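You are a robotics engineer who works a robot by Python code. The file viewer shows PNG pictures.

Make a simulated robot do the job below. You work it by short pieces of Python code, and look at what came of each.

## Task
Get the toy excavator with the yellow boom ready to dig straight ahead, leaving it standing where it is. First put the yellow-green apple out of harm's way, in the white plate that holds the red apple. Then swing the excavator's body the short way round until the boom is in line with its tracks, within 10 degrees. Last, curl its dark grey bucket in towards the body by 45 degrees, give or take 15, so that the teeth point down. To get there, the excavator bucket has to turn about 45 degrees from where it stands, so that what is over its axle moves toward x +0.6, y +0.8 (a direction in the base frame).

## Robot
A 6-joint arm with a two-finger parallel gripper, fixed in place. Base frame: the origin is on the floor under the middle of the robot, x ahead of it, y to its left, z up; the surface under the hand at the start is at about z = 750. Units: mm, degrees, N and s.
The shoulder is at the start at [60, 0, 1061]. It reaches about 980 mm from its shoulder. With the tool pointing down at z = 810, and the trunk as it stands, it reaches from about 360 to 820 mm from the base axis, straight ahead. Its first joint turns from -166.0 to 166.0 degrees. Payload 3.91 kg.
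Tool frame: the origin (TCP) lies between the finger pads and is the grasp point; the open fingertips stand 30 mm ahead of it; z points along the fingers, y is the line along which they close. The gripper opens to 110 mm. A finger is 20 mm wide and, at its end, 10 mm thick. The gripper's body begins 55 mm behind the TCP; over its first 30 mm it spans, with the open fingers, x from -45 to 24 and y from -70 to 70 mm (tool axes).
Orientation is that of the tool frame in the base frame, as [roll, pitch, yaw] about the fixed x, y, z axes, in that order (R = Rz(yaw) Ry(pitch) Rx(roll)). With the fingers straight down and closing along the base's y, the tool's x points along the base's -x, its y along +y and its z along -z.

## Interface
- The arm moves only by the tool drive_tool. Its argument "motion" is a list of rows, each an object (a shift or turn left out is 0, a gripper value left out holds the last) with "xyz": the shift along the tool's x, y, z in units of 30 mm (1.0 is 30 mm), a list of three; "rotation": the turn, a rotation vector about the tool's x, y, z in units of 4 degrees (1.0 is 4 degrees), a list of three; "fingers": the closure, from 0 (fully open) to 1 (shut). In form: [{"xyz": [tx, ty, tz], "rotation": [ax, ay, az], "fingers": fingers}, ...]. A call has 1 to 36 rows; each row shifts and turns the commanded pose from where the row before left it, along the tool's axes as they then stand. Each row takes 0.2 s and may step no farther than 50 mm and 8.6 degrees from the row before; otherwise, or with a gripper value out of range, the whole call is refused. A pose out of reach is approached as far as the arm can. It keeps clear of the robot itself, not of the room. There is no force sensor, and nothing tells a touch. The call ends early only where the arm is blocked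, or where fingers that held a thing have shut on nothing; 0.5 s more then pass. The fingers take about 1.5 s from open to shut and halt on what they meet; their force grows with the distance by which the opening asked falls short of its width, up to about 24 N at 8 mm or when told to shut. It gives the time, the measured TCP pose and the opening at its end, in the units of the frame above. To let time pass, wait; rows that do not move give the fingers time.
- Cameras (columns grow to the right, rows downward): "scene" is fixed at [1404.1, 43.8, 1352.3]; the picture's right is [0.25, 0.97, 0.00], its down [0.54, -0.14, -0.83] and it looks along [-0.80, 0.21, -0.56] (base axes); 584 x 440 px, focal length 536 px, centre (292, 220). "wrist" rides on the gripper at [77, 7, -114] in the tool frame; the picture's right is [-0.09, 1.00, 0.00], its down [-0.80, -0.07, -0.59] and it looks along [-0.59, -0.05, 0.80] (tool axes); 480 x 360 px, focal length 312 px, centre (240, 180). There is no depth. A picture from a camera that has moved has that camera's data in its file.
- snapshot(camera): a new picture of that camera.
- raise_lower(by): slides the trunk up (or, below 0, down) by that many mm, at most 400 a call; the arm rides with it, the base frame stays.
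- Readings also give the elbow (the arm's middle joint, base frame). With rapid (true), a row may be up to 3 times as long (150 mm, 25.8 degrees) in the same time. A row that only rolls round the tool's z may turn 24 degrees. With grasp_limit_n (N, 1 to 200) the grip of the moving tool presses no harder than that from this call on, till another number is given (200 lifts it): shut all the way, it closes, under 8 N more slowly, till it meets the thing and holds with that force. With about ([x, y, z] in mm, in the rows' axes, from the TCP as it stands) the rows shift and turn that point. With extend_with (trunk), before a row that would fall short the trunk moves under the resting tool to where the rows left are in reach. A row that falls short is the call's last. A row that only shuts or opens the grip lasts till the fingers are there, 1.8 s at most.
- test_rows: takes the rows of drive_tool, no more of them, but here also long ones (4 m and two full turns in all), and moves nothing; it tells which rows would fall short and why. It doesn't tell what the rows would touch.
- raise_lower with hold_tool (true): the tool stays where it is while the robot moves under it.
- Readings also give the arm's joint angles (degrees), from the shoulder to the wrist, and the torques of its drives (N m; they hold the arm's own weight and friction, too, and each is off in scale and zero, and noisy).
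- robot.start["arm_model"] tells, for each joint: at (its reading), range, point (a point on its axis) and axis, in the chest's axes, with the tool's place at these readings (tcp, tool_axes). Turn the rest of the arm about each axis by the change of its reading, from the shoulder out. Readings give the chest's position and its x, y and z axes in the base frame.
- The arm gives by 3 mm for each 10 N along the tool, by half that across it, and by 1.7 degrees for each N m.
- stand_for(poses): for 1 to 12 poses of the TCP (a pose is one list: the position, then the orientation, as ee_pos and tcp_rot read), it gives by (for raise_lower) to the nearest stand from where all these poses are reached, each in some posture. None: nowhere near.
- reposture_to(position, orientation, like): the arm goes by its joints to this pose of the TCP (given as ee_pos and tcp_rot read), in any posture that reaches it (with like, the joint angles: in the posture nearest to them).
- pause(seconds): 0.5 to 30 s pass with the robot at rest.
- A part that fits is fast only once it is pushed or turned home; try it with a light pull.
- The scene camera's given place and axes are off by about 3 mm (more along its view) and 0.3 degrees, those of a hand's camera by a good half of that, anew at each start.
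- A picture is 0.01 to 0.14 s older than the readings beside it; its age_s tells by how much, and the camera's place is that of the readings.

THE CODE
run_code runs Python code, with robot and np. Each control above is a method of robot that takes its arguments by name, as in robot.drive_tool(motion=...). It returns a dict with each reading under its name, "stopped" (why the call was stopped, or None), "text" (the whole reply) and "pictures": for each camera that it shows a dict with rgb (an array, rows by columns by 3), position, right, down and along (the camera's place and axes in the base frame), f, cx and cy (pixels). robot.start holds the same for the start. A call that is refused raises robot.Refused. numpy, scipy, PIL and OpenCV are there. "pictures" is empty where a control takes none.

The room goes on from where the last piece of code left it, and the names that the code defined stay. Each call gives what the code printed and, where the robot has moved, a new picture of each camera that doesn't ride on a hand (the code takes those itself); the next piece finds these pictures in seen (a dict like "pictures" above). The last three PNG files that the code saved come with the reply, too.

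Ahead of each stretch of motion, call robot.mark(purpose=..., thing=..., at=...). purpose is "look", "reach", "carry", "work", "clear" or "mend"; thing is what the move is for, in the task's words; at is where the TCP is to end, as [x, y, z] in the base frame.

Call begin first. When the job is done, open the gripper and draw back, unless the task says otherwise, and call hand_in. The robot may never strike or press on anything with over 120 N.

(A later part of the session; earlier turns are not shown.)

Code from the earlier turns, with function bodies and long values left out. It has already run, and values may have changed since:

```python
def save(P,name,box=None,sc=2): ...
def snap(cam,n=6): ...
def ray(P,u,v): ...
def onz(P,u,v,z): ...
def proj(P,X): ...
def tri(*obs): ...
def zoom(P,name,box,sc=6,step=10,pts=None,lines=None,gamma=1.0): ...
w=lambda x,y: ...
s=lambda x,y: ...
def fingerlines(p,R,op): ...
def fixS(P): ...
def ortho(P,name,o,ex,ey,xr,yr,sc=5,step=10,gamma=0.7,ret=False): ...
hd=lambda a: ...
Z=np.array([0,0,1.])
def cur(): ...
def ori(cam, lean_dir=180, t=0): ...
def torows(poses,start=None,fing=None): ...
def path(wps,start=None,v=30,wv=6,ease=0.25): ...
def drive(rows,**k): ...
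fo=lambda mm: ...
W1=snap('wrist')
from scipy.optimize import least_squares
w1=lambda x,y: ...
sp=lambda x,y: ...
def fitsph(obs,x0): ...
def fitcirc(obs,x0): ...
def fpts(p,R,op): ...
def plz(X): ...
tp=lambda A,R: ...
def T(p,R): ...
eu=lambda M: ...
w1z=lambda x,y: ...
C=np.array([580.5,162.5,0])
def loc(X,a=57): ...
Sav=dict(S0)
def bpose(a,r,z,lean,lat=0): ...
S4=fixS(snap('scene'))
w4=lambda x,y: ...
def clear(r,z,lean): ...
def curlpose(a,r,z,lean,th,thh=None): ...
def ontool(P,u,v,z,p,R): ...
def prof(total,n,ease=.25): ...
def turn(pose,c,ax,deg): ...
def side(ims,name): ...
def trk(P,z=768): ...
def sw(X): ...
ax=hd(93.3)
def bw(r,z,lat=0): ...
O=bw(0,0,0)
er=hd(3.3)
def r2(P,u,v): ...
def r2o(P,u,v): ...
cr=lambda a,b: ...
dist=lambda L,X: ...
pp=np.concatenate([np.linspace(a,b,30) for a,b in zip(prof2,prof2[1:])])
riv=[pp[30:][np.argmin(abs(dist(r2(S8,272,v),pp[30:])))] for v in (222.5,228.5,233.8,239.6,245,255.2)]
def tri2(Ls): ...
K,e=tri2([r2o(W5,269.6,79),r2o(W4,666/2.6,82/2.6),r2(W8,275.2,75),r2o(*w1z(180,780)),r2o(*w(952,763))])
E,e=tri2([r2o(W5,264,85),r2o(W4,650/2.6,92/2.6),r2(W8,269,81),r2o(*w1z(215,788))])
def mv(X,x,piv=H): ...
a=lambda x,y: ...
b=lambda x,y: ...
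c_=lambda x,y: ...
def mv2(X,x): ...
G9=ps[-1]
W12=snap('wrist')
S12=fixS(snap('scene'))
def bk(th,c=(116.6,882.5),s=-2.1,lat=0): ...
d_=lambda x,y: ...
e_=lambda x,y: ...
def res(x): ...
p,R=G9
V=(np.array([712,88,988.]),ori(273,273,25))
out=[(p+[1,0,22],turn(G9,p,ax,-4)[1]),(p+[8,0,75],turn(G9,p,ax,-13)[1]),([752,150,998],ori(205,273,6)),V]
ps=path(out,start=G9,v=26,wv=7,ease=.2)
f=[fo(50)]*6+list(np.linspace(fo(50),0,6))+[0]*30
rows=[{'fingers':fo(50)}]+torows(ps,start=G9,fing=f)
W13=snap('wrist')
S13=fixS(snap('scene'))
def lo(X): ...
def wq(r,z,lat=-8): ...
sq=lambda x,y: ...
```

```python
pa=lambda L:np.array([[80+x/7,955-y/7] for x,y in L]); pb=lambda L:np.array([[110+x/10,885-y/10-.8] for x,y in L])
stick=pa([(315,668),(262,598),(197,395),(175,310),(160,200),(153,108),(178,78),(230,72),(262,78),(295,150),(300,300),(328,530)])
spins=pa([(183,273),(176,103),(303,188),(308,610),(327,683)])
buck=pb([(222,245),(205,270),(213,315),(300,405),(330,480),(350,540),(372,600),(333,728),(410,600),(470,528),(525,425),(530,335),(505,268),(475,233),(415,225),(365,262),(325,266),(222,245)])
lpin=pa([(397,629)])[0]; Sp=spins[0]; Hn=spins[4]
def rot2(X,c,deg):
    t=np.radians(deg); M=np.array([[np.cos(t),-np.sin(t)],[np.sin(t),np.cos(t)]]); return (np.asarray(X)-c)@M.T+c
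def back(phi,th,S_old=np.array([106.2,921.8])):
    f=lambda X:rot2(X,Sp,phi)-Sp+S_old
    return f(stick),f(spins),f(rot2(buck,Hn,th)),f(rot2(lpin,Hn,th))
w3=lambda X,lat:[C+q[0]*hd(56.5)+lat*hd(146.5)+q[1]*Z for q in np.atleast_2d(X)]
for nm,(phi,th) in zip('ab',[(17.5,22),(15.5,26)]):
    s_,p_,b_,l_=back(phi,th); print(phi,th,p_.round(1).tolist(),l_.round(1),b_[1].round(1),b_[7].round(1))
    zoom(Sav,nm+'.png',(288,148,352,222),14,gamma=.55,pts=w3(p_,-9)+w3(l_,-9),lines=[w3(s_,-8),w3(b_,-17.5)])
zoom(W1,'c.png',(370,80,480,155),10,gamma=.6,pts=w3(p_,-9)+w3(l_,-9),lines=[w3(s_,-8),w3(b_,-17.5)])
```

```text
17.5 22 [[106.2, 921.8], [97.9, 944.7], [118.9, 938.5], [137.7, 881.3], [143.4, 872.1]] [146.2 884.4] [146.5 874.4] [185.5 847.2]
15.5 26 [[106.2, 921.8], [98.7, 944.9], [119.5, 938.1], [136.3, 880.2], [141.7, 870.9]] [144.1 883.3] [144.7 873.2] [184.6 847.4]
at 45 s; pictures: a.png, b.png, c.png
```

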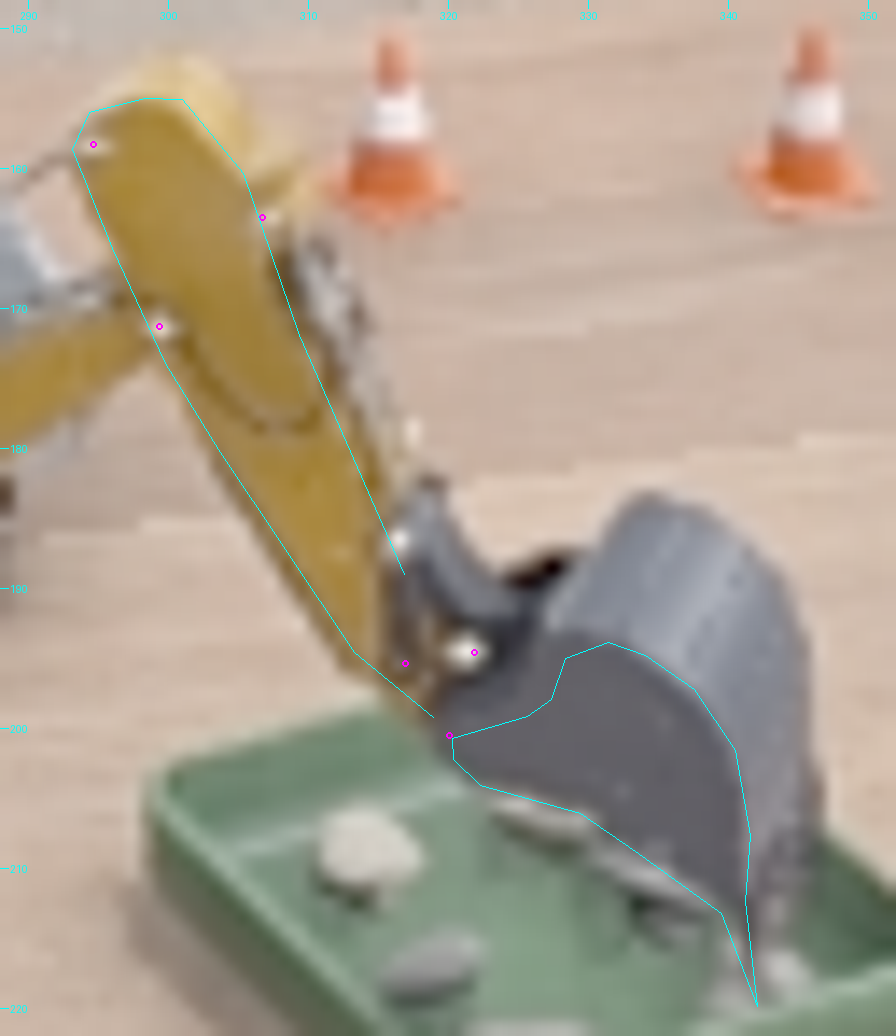

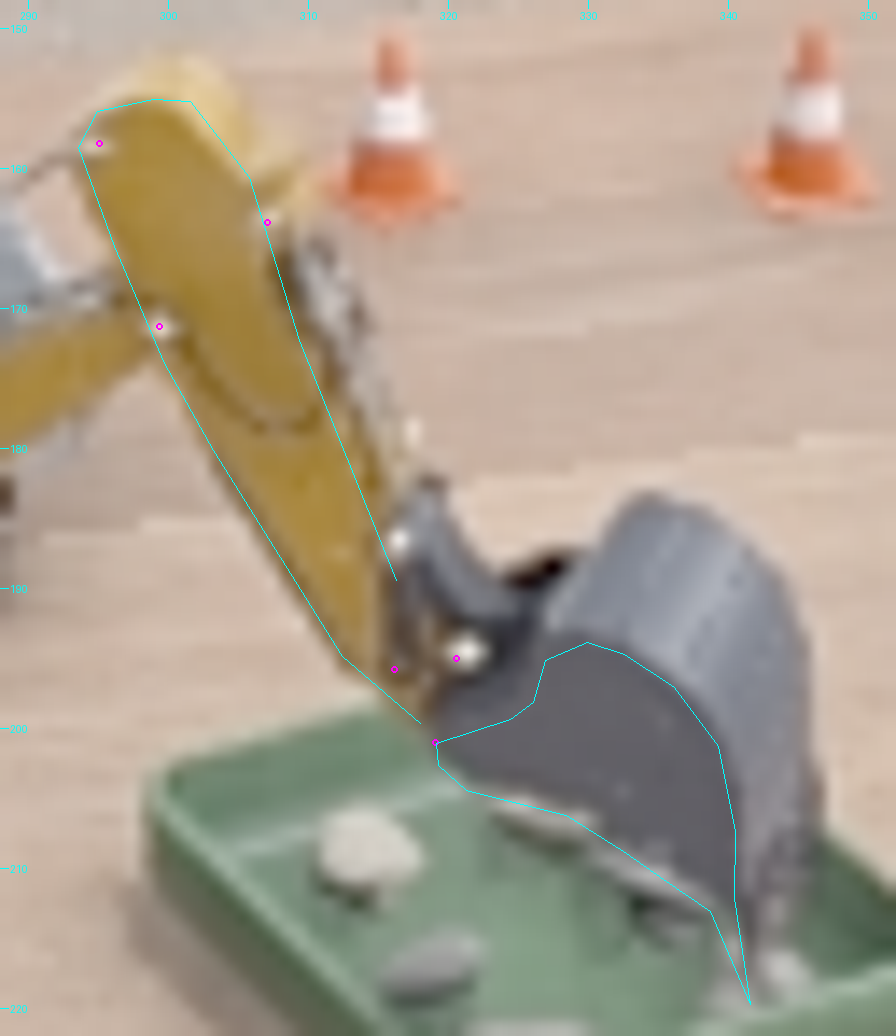

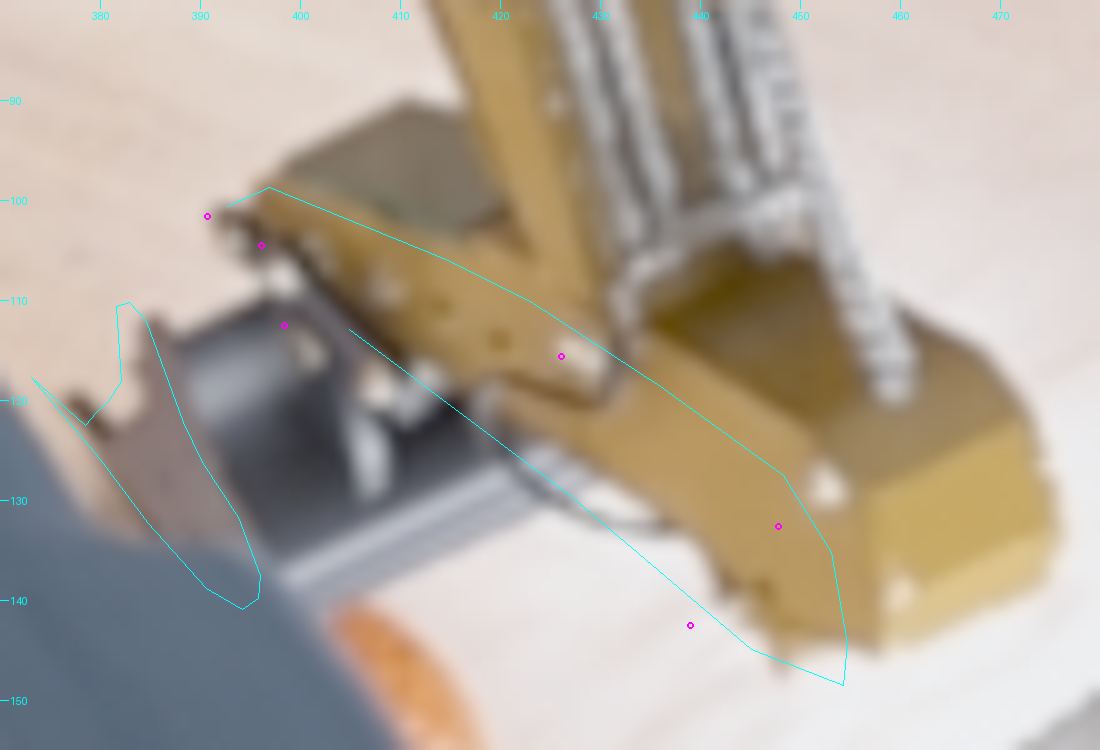

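```python
def opose(r,z,lean,lat=0):
    R=ori(183.3,183.3,lean); return (O+r*er+lat*ax+z*Z-30*R[:,2],R)
print(lo(G9[0]),lo([744.6,172,870.4]))
g2=opose(152.5,838,-5,0)
wp=[([748,152,996],ori(203,273,6)),opose(157,905,-5),opose(153.5,862,-5)]
ps=path(wp,v=26,wv=7,ease=.2)[:-1]+[opose(153,z,-5) for z in (853,846,841)]+[g2]
n=len(ps); f=list(np.linspace(0,fo(50),10))+[fo(50)]*30
rows=torows(ps,fing=f); print(n,robot.test_rows(motion=rows)['text'])
robot.mark(purpose='mend',thing='dark grey bucket',at=g2[0].round().tolist())
drive(rows); print(g2[0],eu(g2[1]))
W14=snap('wrist');S14=fixS(snap('scene'))
o3=lambda X,lat:[O+q[0]*er+lat*ax+q[1]*Z for q in np.atleast_2d(X)]
L=[o3(buck,-16.5),o3(buck,16.5),o3(stick,6)]
zoom(W14,'a.png',(130,0,350,230),4.5,gamma=.55,lines=L)
zoom(S14,'c.png',(200,170,320,290),9,gamma=.6,lines=L[:2]+fingerlines(*cur(),50)[:4])
```

```text
[162.4  -1.8 871.4] [162.3  -0.  870.4]
22 every row is in reach
clock: 49.9
ee_pos: [735.8, 171.3, 866.7]
tcp_rot: [-179.8, -5.2, -177.0]
opening: 49.7
joint angles: [-14.0, 61.7, 0.0, 55.9, 0.9, 67.4, 10.6]
joint torques: [-1.82, -31.15, 0.42, -8.33, 0.33, -0.27, 0.19]
elbow: [418.5, 89.2, 1209.7]
joints allow a turn about the tool's z of: [160.0, -180.0]
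trunk travel left (down, up): [-478.0, 132.0]
chest position: [0.6, 0.5, 1052.7]
chest axes: [[1.0, 0.0, -0.0003], [0.0, 1.0, -0.0001], [0.0003, 0.0001, 1.0]]
stopped None
[737.37896015 171.59812175 867.88584094] [-180.    -5.  -176.7]
at 50 s; pictures: scene, a.png, c.png
```

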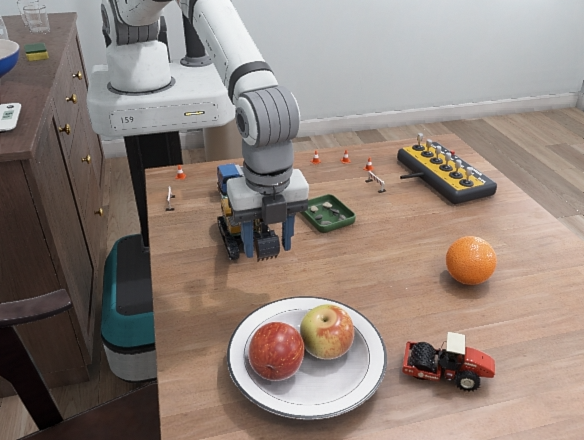

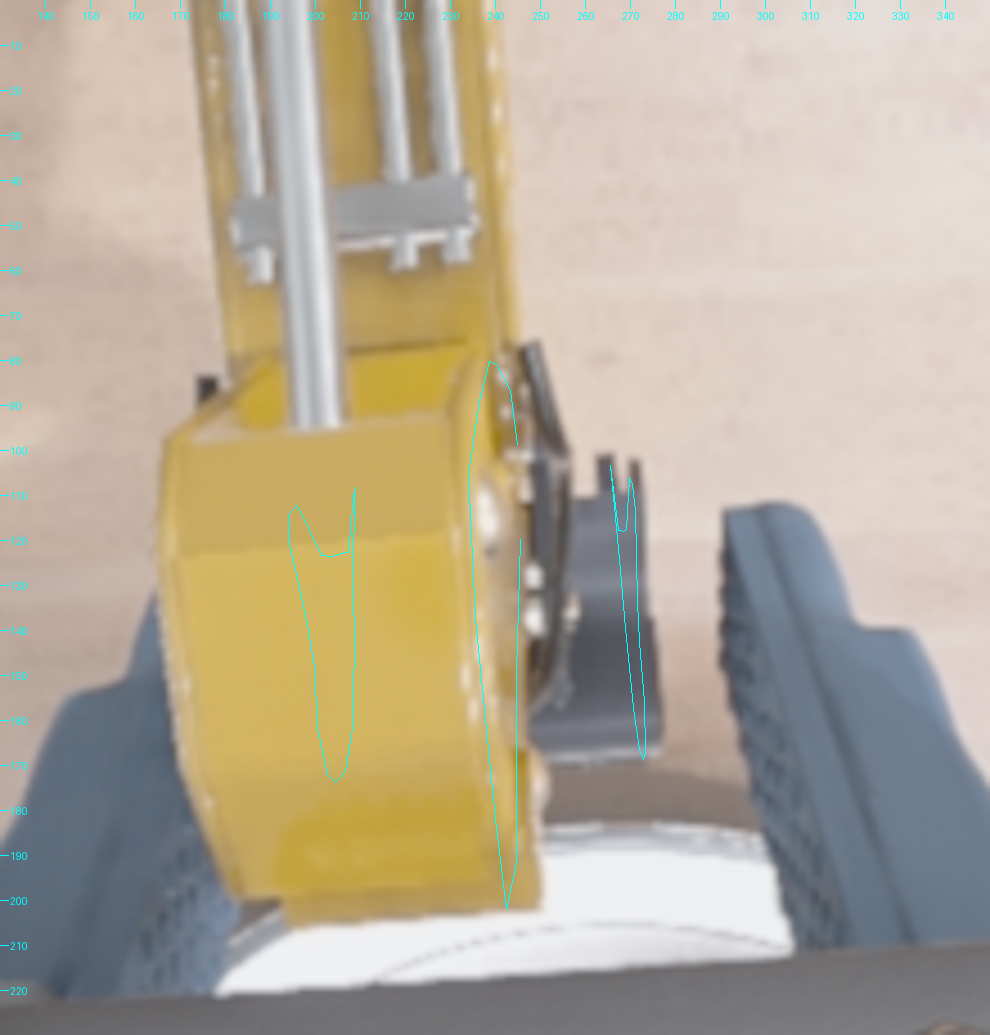

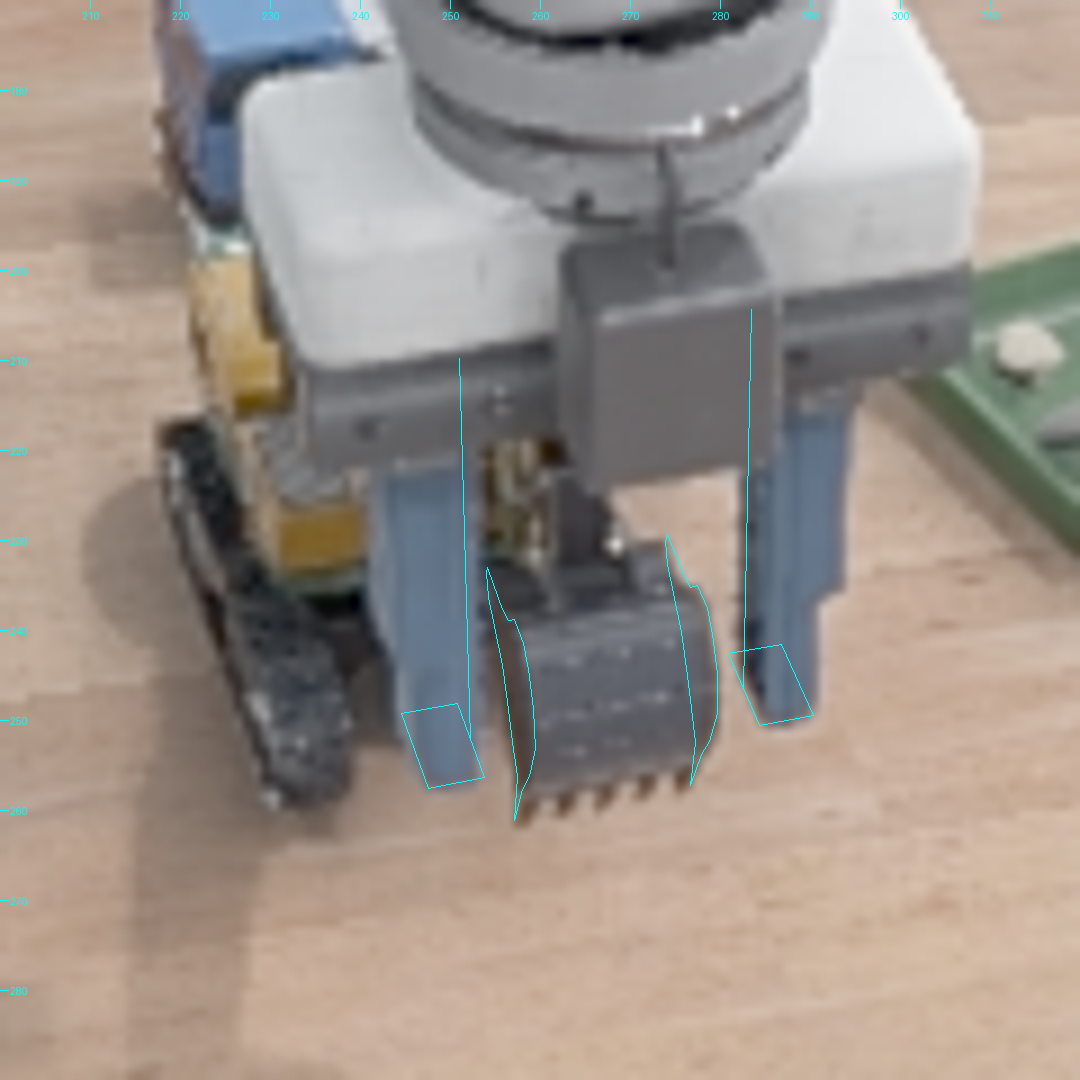

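```python
G10=((cur()[0]+g2[0])/2,g2[1])
Sw=O+er*Sp[0]+Z*Sp[1]
ps=[turn(G10,Sw,ax,-t) for t in prof(13,8,.3)]; G11=ps[-1]
robot.mark(purpose='mend',thing="excavator's stick",at=G11[0].round().tolist())
drive([{'fingers':1.0}]+torows(ps,start=G10),grasp_limit_n=14); print(G11[0],eu(G11[1]))
W15=snap('wrist');S15=fixS(snap('scene'))
st1=rot2(stick,Sp,13);bu1=rot2(buck,Sp,13);H1=rot2(Hn,Sp,13); print(H1)
L=[o3(bu1,-16.5),o3(bu1,16.5),o3(st1,6)]
zoom(W15,'a.png',(130,0,350,230),4.5,gamma=.55,lines=L)
zoom(S15,'c.png',(200,170,320,290),9,gamma=.6,lines=L[:2])
side([trk(S14),trk(S15)],'b.png')
```

```text
clock: 52.9
ee_pos: [745.6, 173.2, 879.3]
tcp_rot: [179.9, 8.1, -176.4]
opening: 32.6
joint angles: [-14.6, 54.6, 0.0, 68.6, -1.9, 48.9, 12.1]
joint torques: [-1.36, -31.52, 0.69, -9.54, 0.49, -0.58, 0.3]
elbow: [396.8, 87.1, 1253.0]
joints allow a turn about the tool's z of: [160.0, -180.0]
trunk travel left (down, up): [-478.0, 132.0]
chest position: [0.8, 0.5, 1052.7]
chest axes: [[1.0, 0.0, -0.0004], [0.0, 1.0, -0.0001], [0.0004, 0.0001, 1.0]]
stopped None
[746.29534437 172.00869749 879.37831112] [-180.     8.  -176.7]
[139.36274594 863.55731789]
at 53 s; pictures: scene, a.png, c.png, b.png
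```

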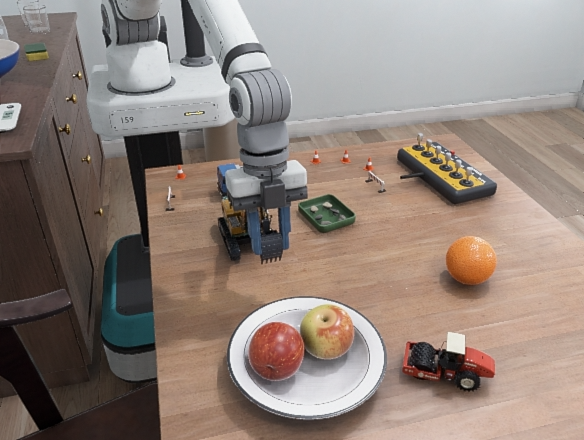

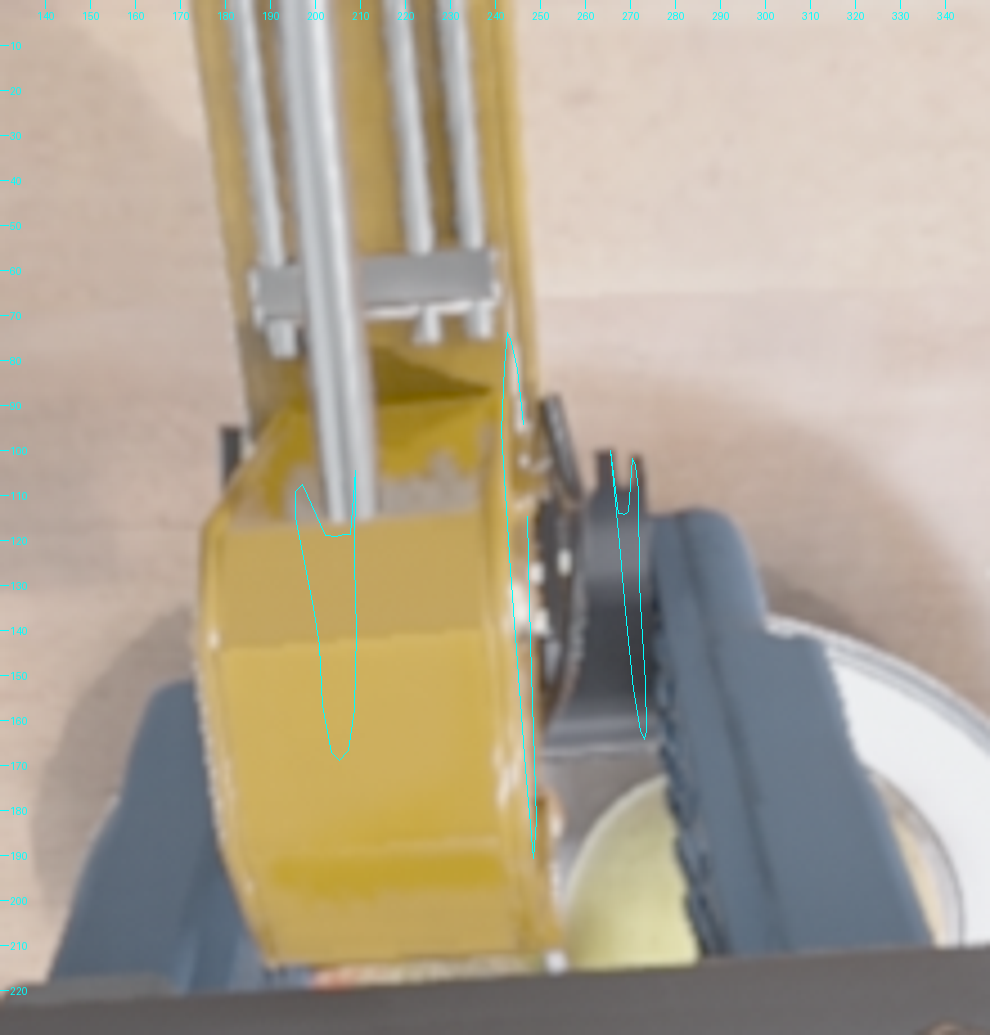

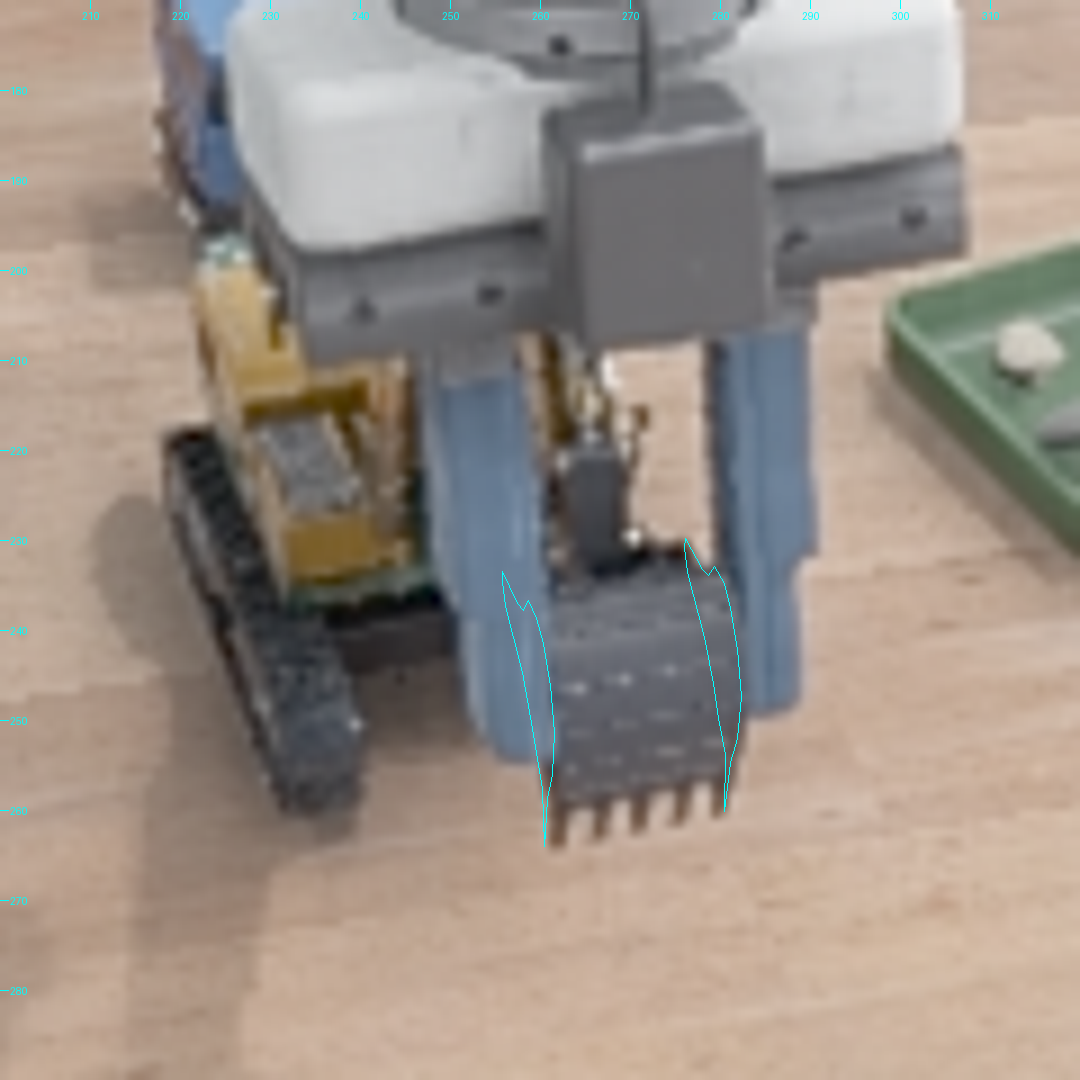

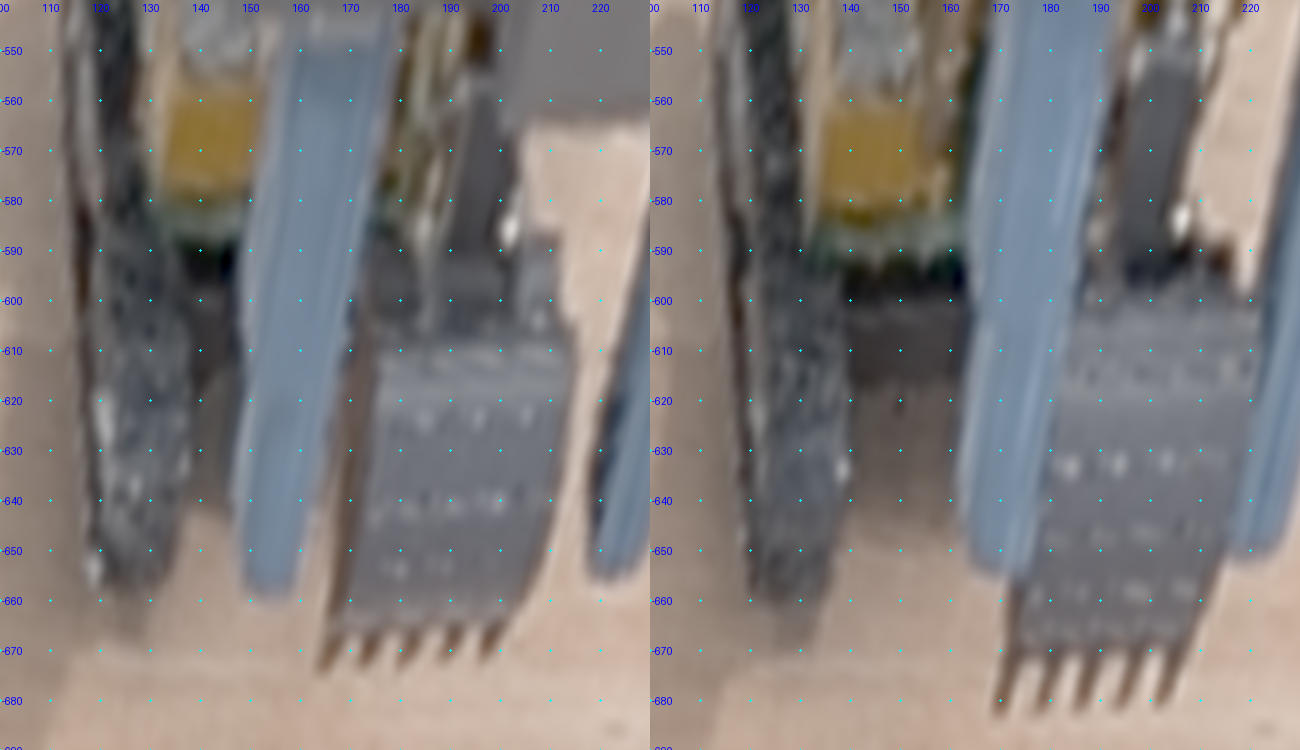

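```python
Hw3=O+er*(H1[0]-.5)+Z*(H1[1]-.3)
ps=[turn(G11,Hw3,ax,t) for t in prof(21.5,11,.28)]; G12=ps[-1]
robot.mark(purpose='work',thing='dark grey bucket',at=G12[0].round().tolist())
drive(torows(ps,start=G11)); print(G12[0],eu(G12[1]))
W16=snap('wrist');S16=fixS(snap('scene'))
st2=rot2(st1,H1,-3.3);bu2=rot2(bu1,H1,-21.5)
L=[o3(bu2,-16.5),o3(bu2,16.5),o3(st2,6),o3(st2,-6)]
mt=rot2(rot2(np.array([[126,932.3],spins[3],Hn]),Sp,13),H1,-3.3)
zoom(W16,'a.png',(130,0,350,230),4.5,gamma=.55,lines=L,pts=o3(mt,7))
zoom(S16,'c.png',(200,170,320,290),9,gamma=.6,lines=L[:2])
```

```text
clock: 55.7
ee_pos: [751.2, 172.7, 868.4]
tcp_rot: [-179.9, -13.3, -176.7]
opening: 32.6
joint angles: [-13.3, 72.3, 0.0, 34.2, 2.3, 86.5, 9.7]
joint torques: [-1.76, -33.64, 0.34, -9.4, 0.36, -0.18, 0.2]
elbow: [443.3, 91.4, 1137.9]
joints allow a turn about the tool's z of: [160.0, -180.0]
trunk travel left (down, up): [-478.0, 132.0]
chest position: [0.6, 0.5, 1052.6]
chest axes: [[1.0, 0.0, -0.0003], [0.0, 1.0, -0.0001], [0.0003, 0.0001, 1.0]]
stopped None
[750.44492795 172.24796097 869.02911319] [-180.   -13.5 -176.7]
at 56 s; pictures: scene, a.png, c.png
```

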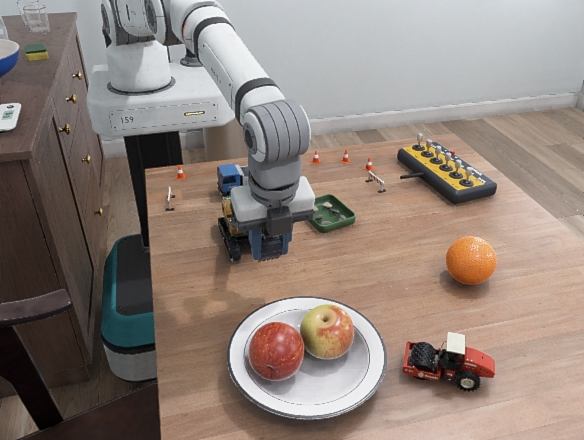

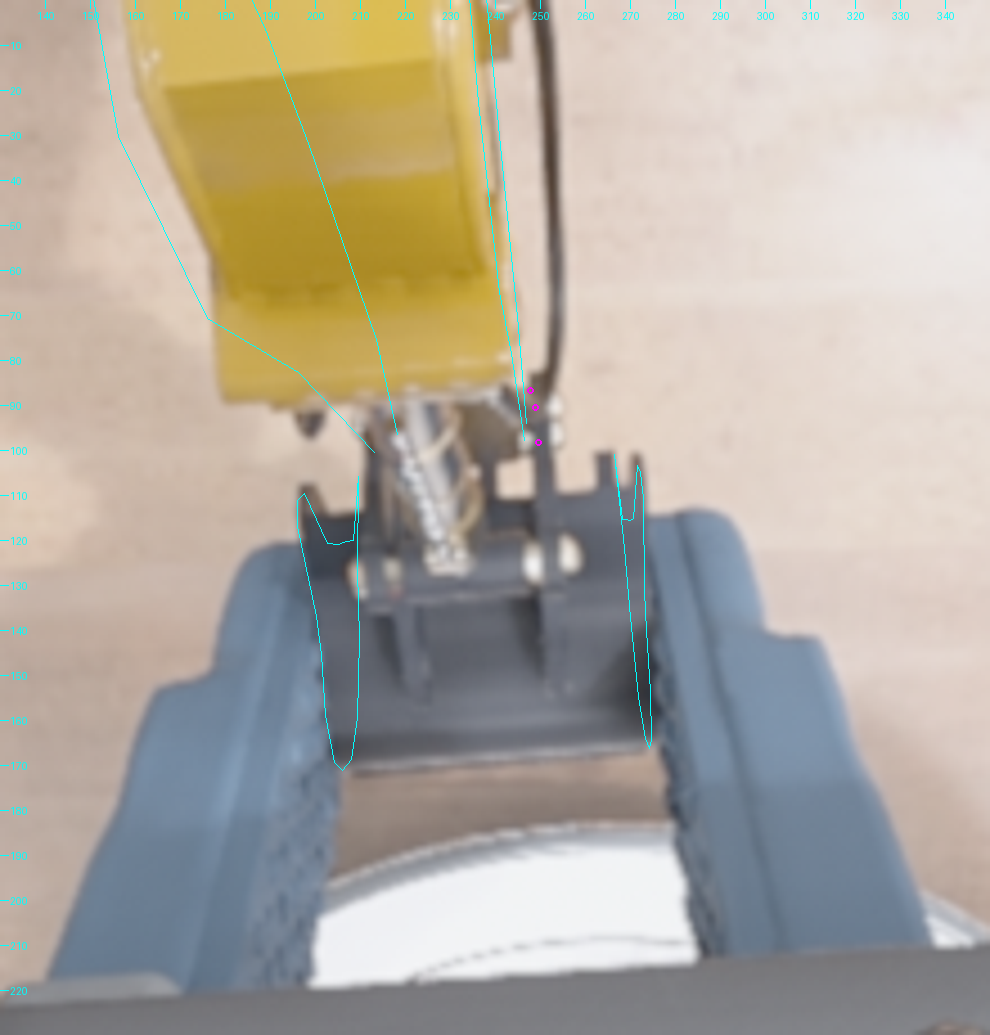

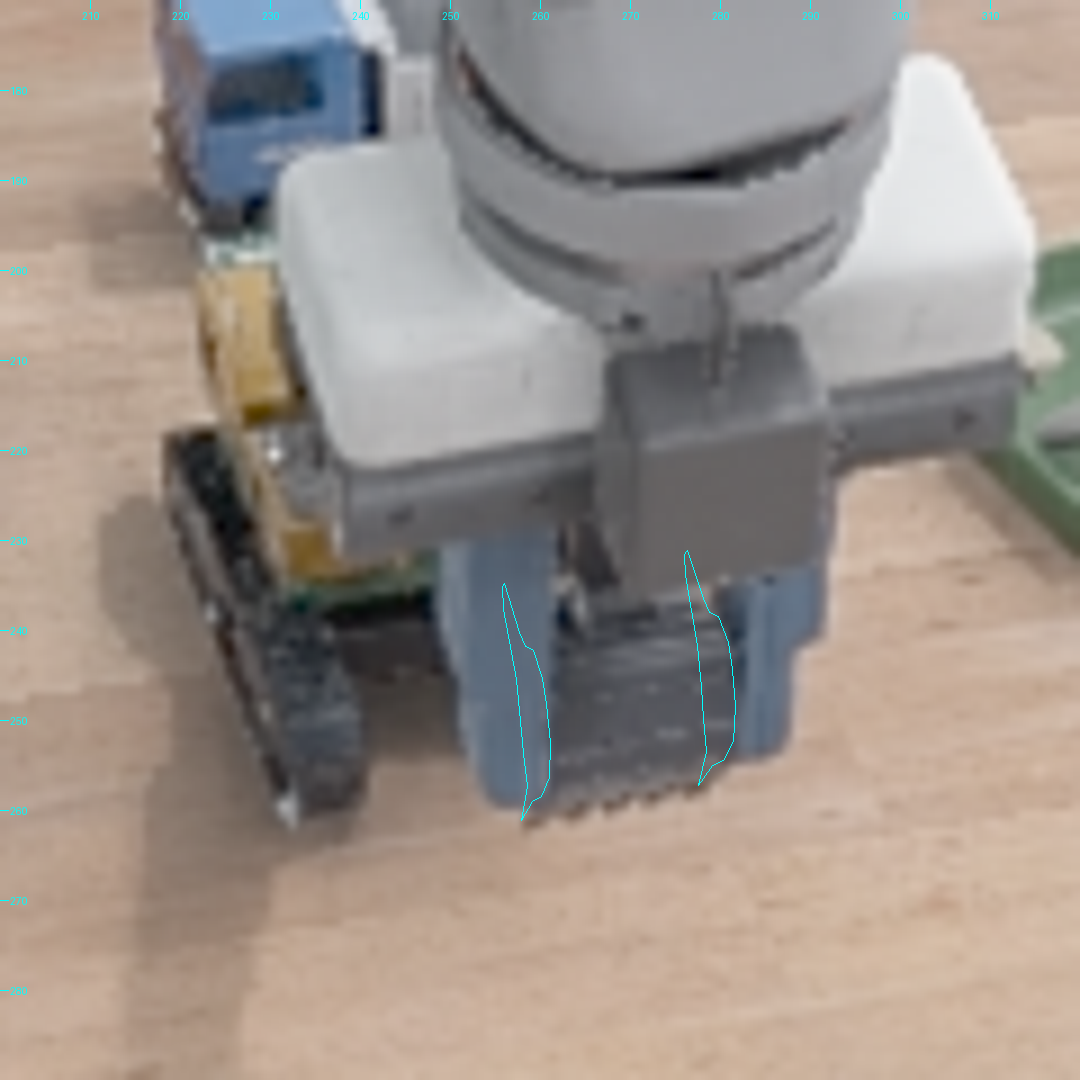

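```python
p,R=G12
V=(np.array([705,85,992.]),ori(273,273,22))
out=[(p+[2,0,22],turn(G12,p,ax,-2)[1]),(p+[8,0,75],turn(G12,p,ax,-8)[1]),([755,150,1002],ori(205,273,6)),V]
ps=path(out,start=G12,v=26,wv=7,ease=.2)
f=[fo(50)]*6+list(np.linspace(fo(50),0,6))+[0]*30
robot.mark(purpose='clear',thing='dark grey bucket',at=V[0].tolist())
drive([{'fingers':fo(50)}]+torows(ps,start=G12,fing=f))
W17=snap('wrist');S17=fixS(snap('scene'))
zoom(W17,'a.png',(150,0,480,220),3.8,step=20,gamma=.7,lines=[o3(bu2,-16),o3(st2,-7)])
ortho(W17,'b.png',O-8*ax,er,Z,(-10,210),(780,965),sc=5,gamma=.6)
side([trk(S4),trk(S17)],'c.png')
```

```text
clock: 60.8
ee_pos: [703.7, 85.9, 992.4]
tcp_rot: [-179.9, 22.0, -86.8]
opening: 110.1
joint angles: [-0.7, 43.1, 0.0, 74.1, 24.3, 65.7, -103.1]
joint torques: [-0.93, -26.28, 0.53, -9.31, 0.66, -0.11, 0.1]
elbow: [362.9, 5.7, 1319.2]
joints allow a turn about the tool's z of: [270.0, -70.0]
trunk travel left (down, up): [-478.0, 132.0]
chest position: [0.7, 0.4, 1052.7]
chest axes: [[1.0, 0.0, -0.0004], [0.0, 1.0, 0.0], [0.0004, 0.0, 1.0]]
stopped None
at 61 s; pictures: scene, a.png, b.png, c.png
```

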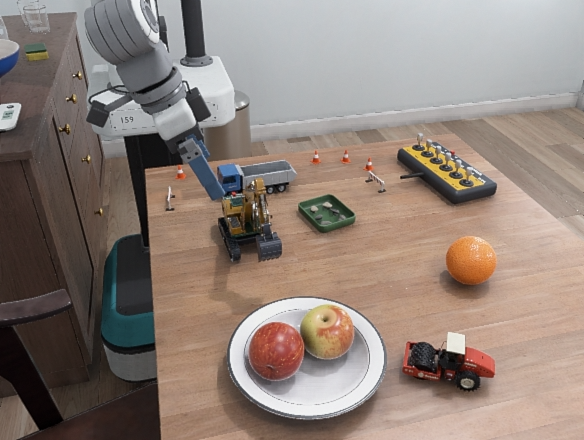

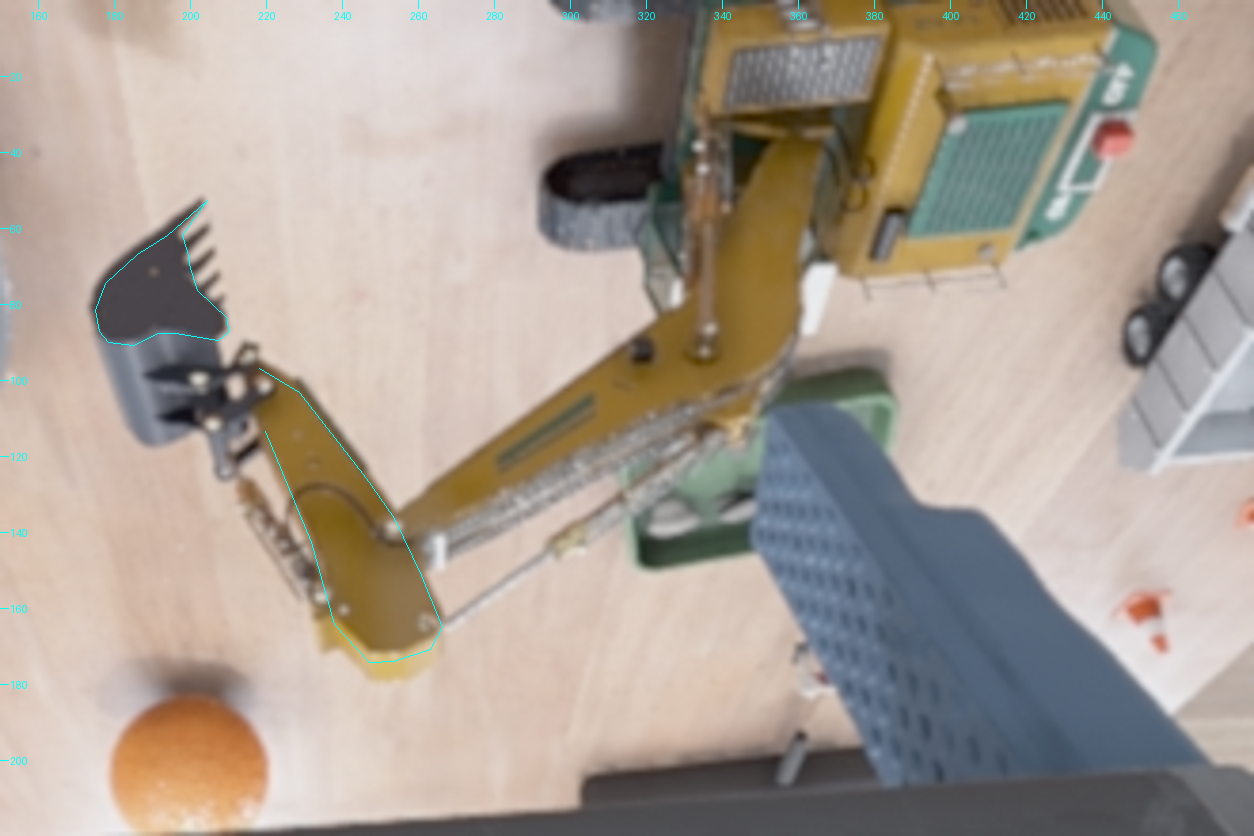

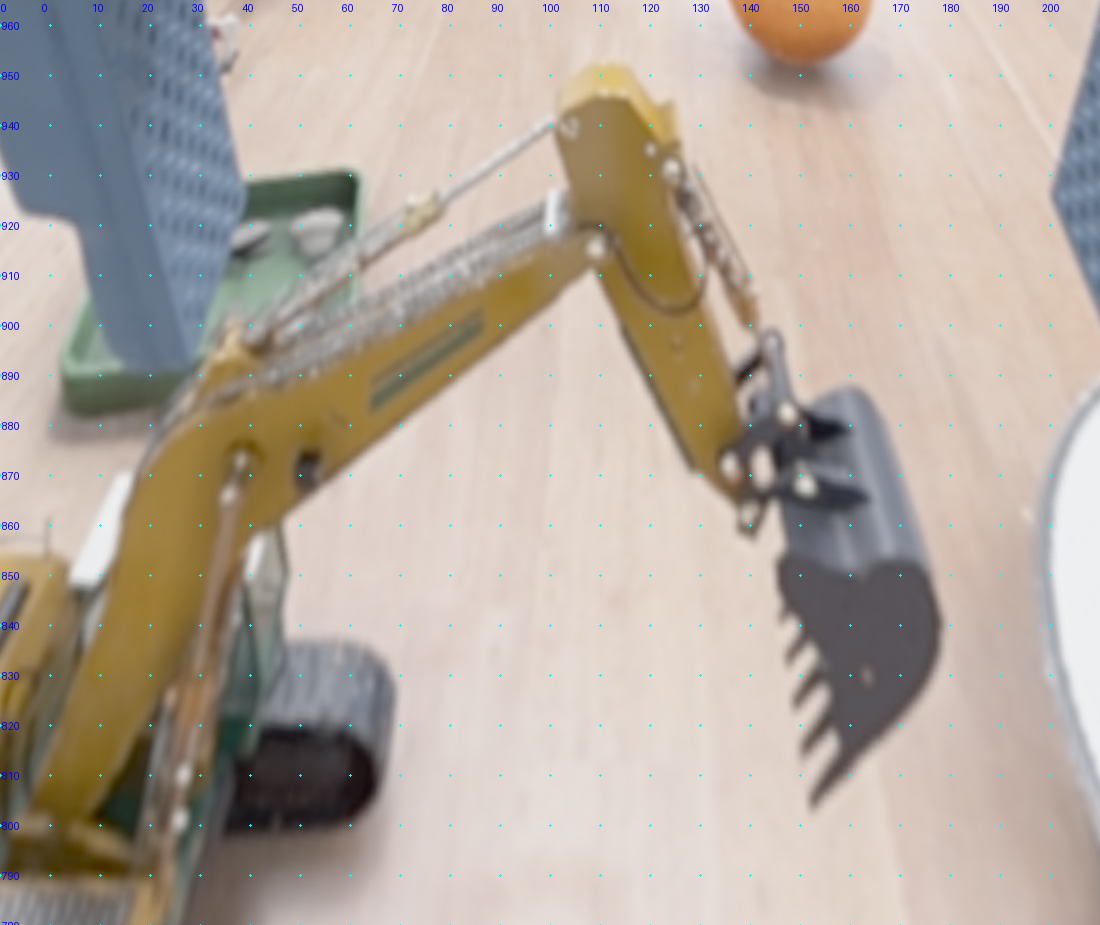

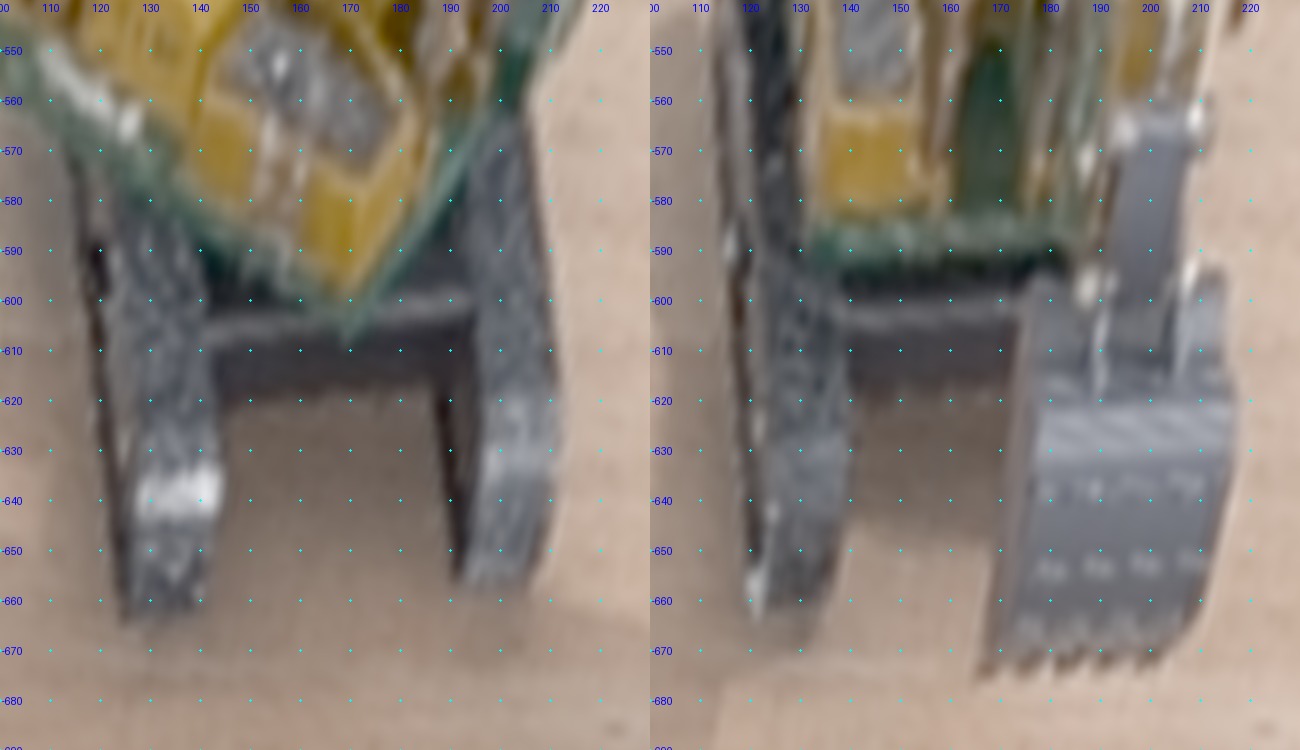

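Request:
hand_in()

```text
Handed in.
```

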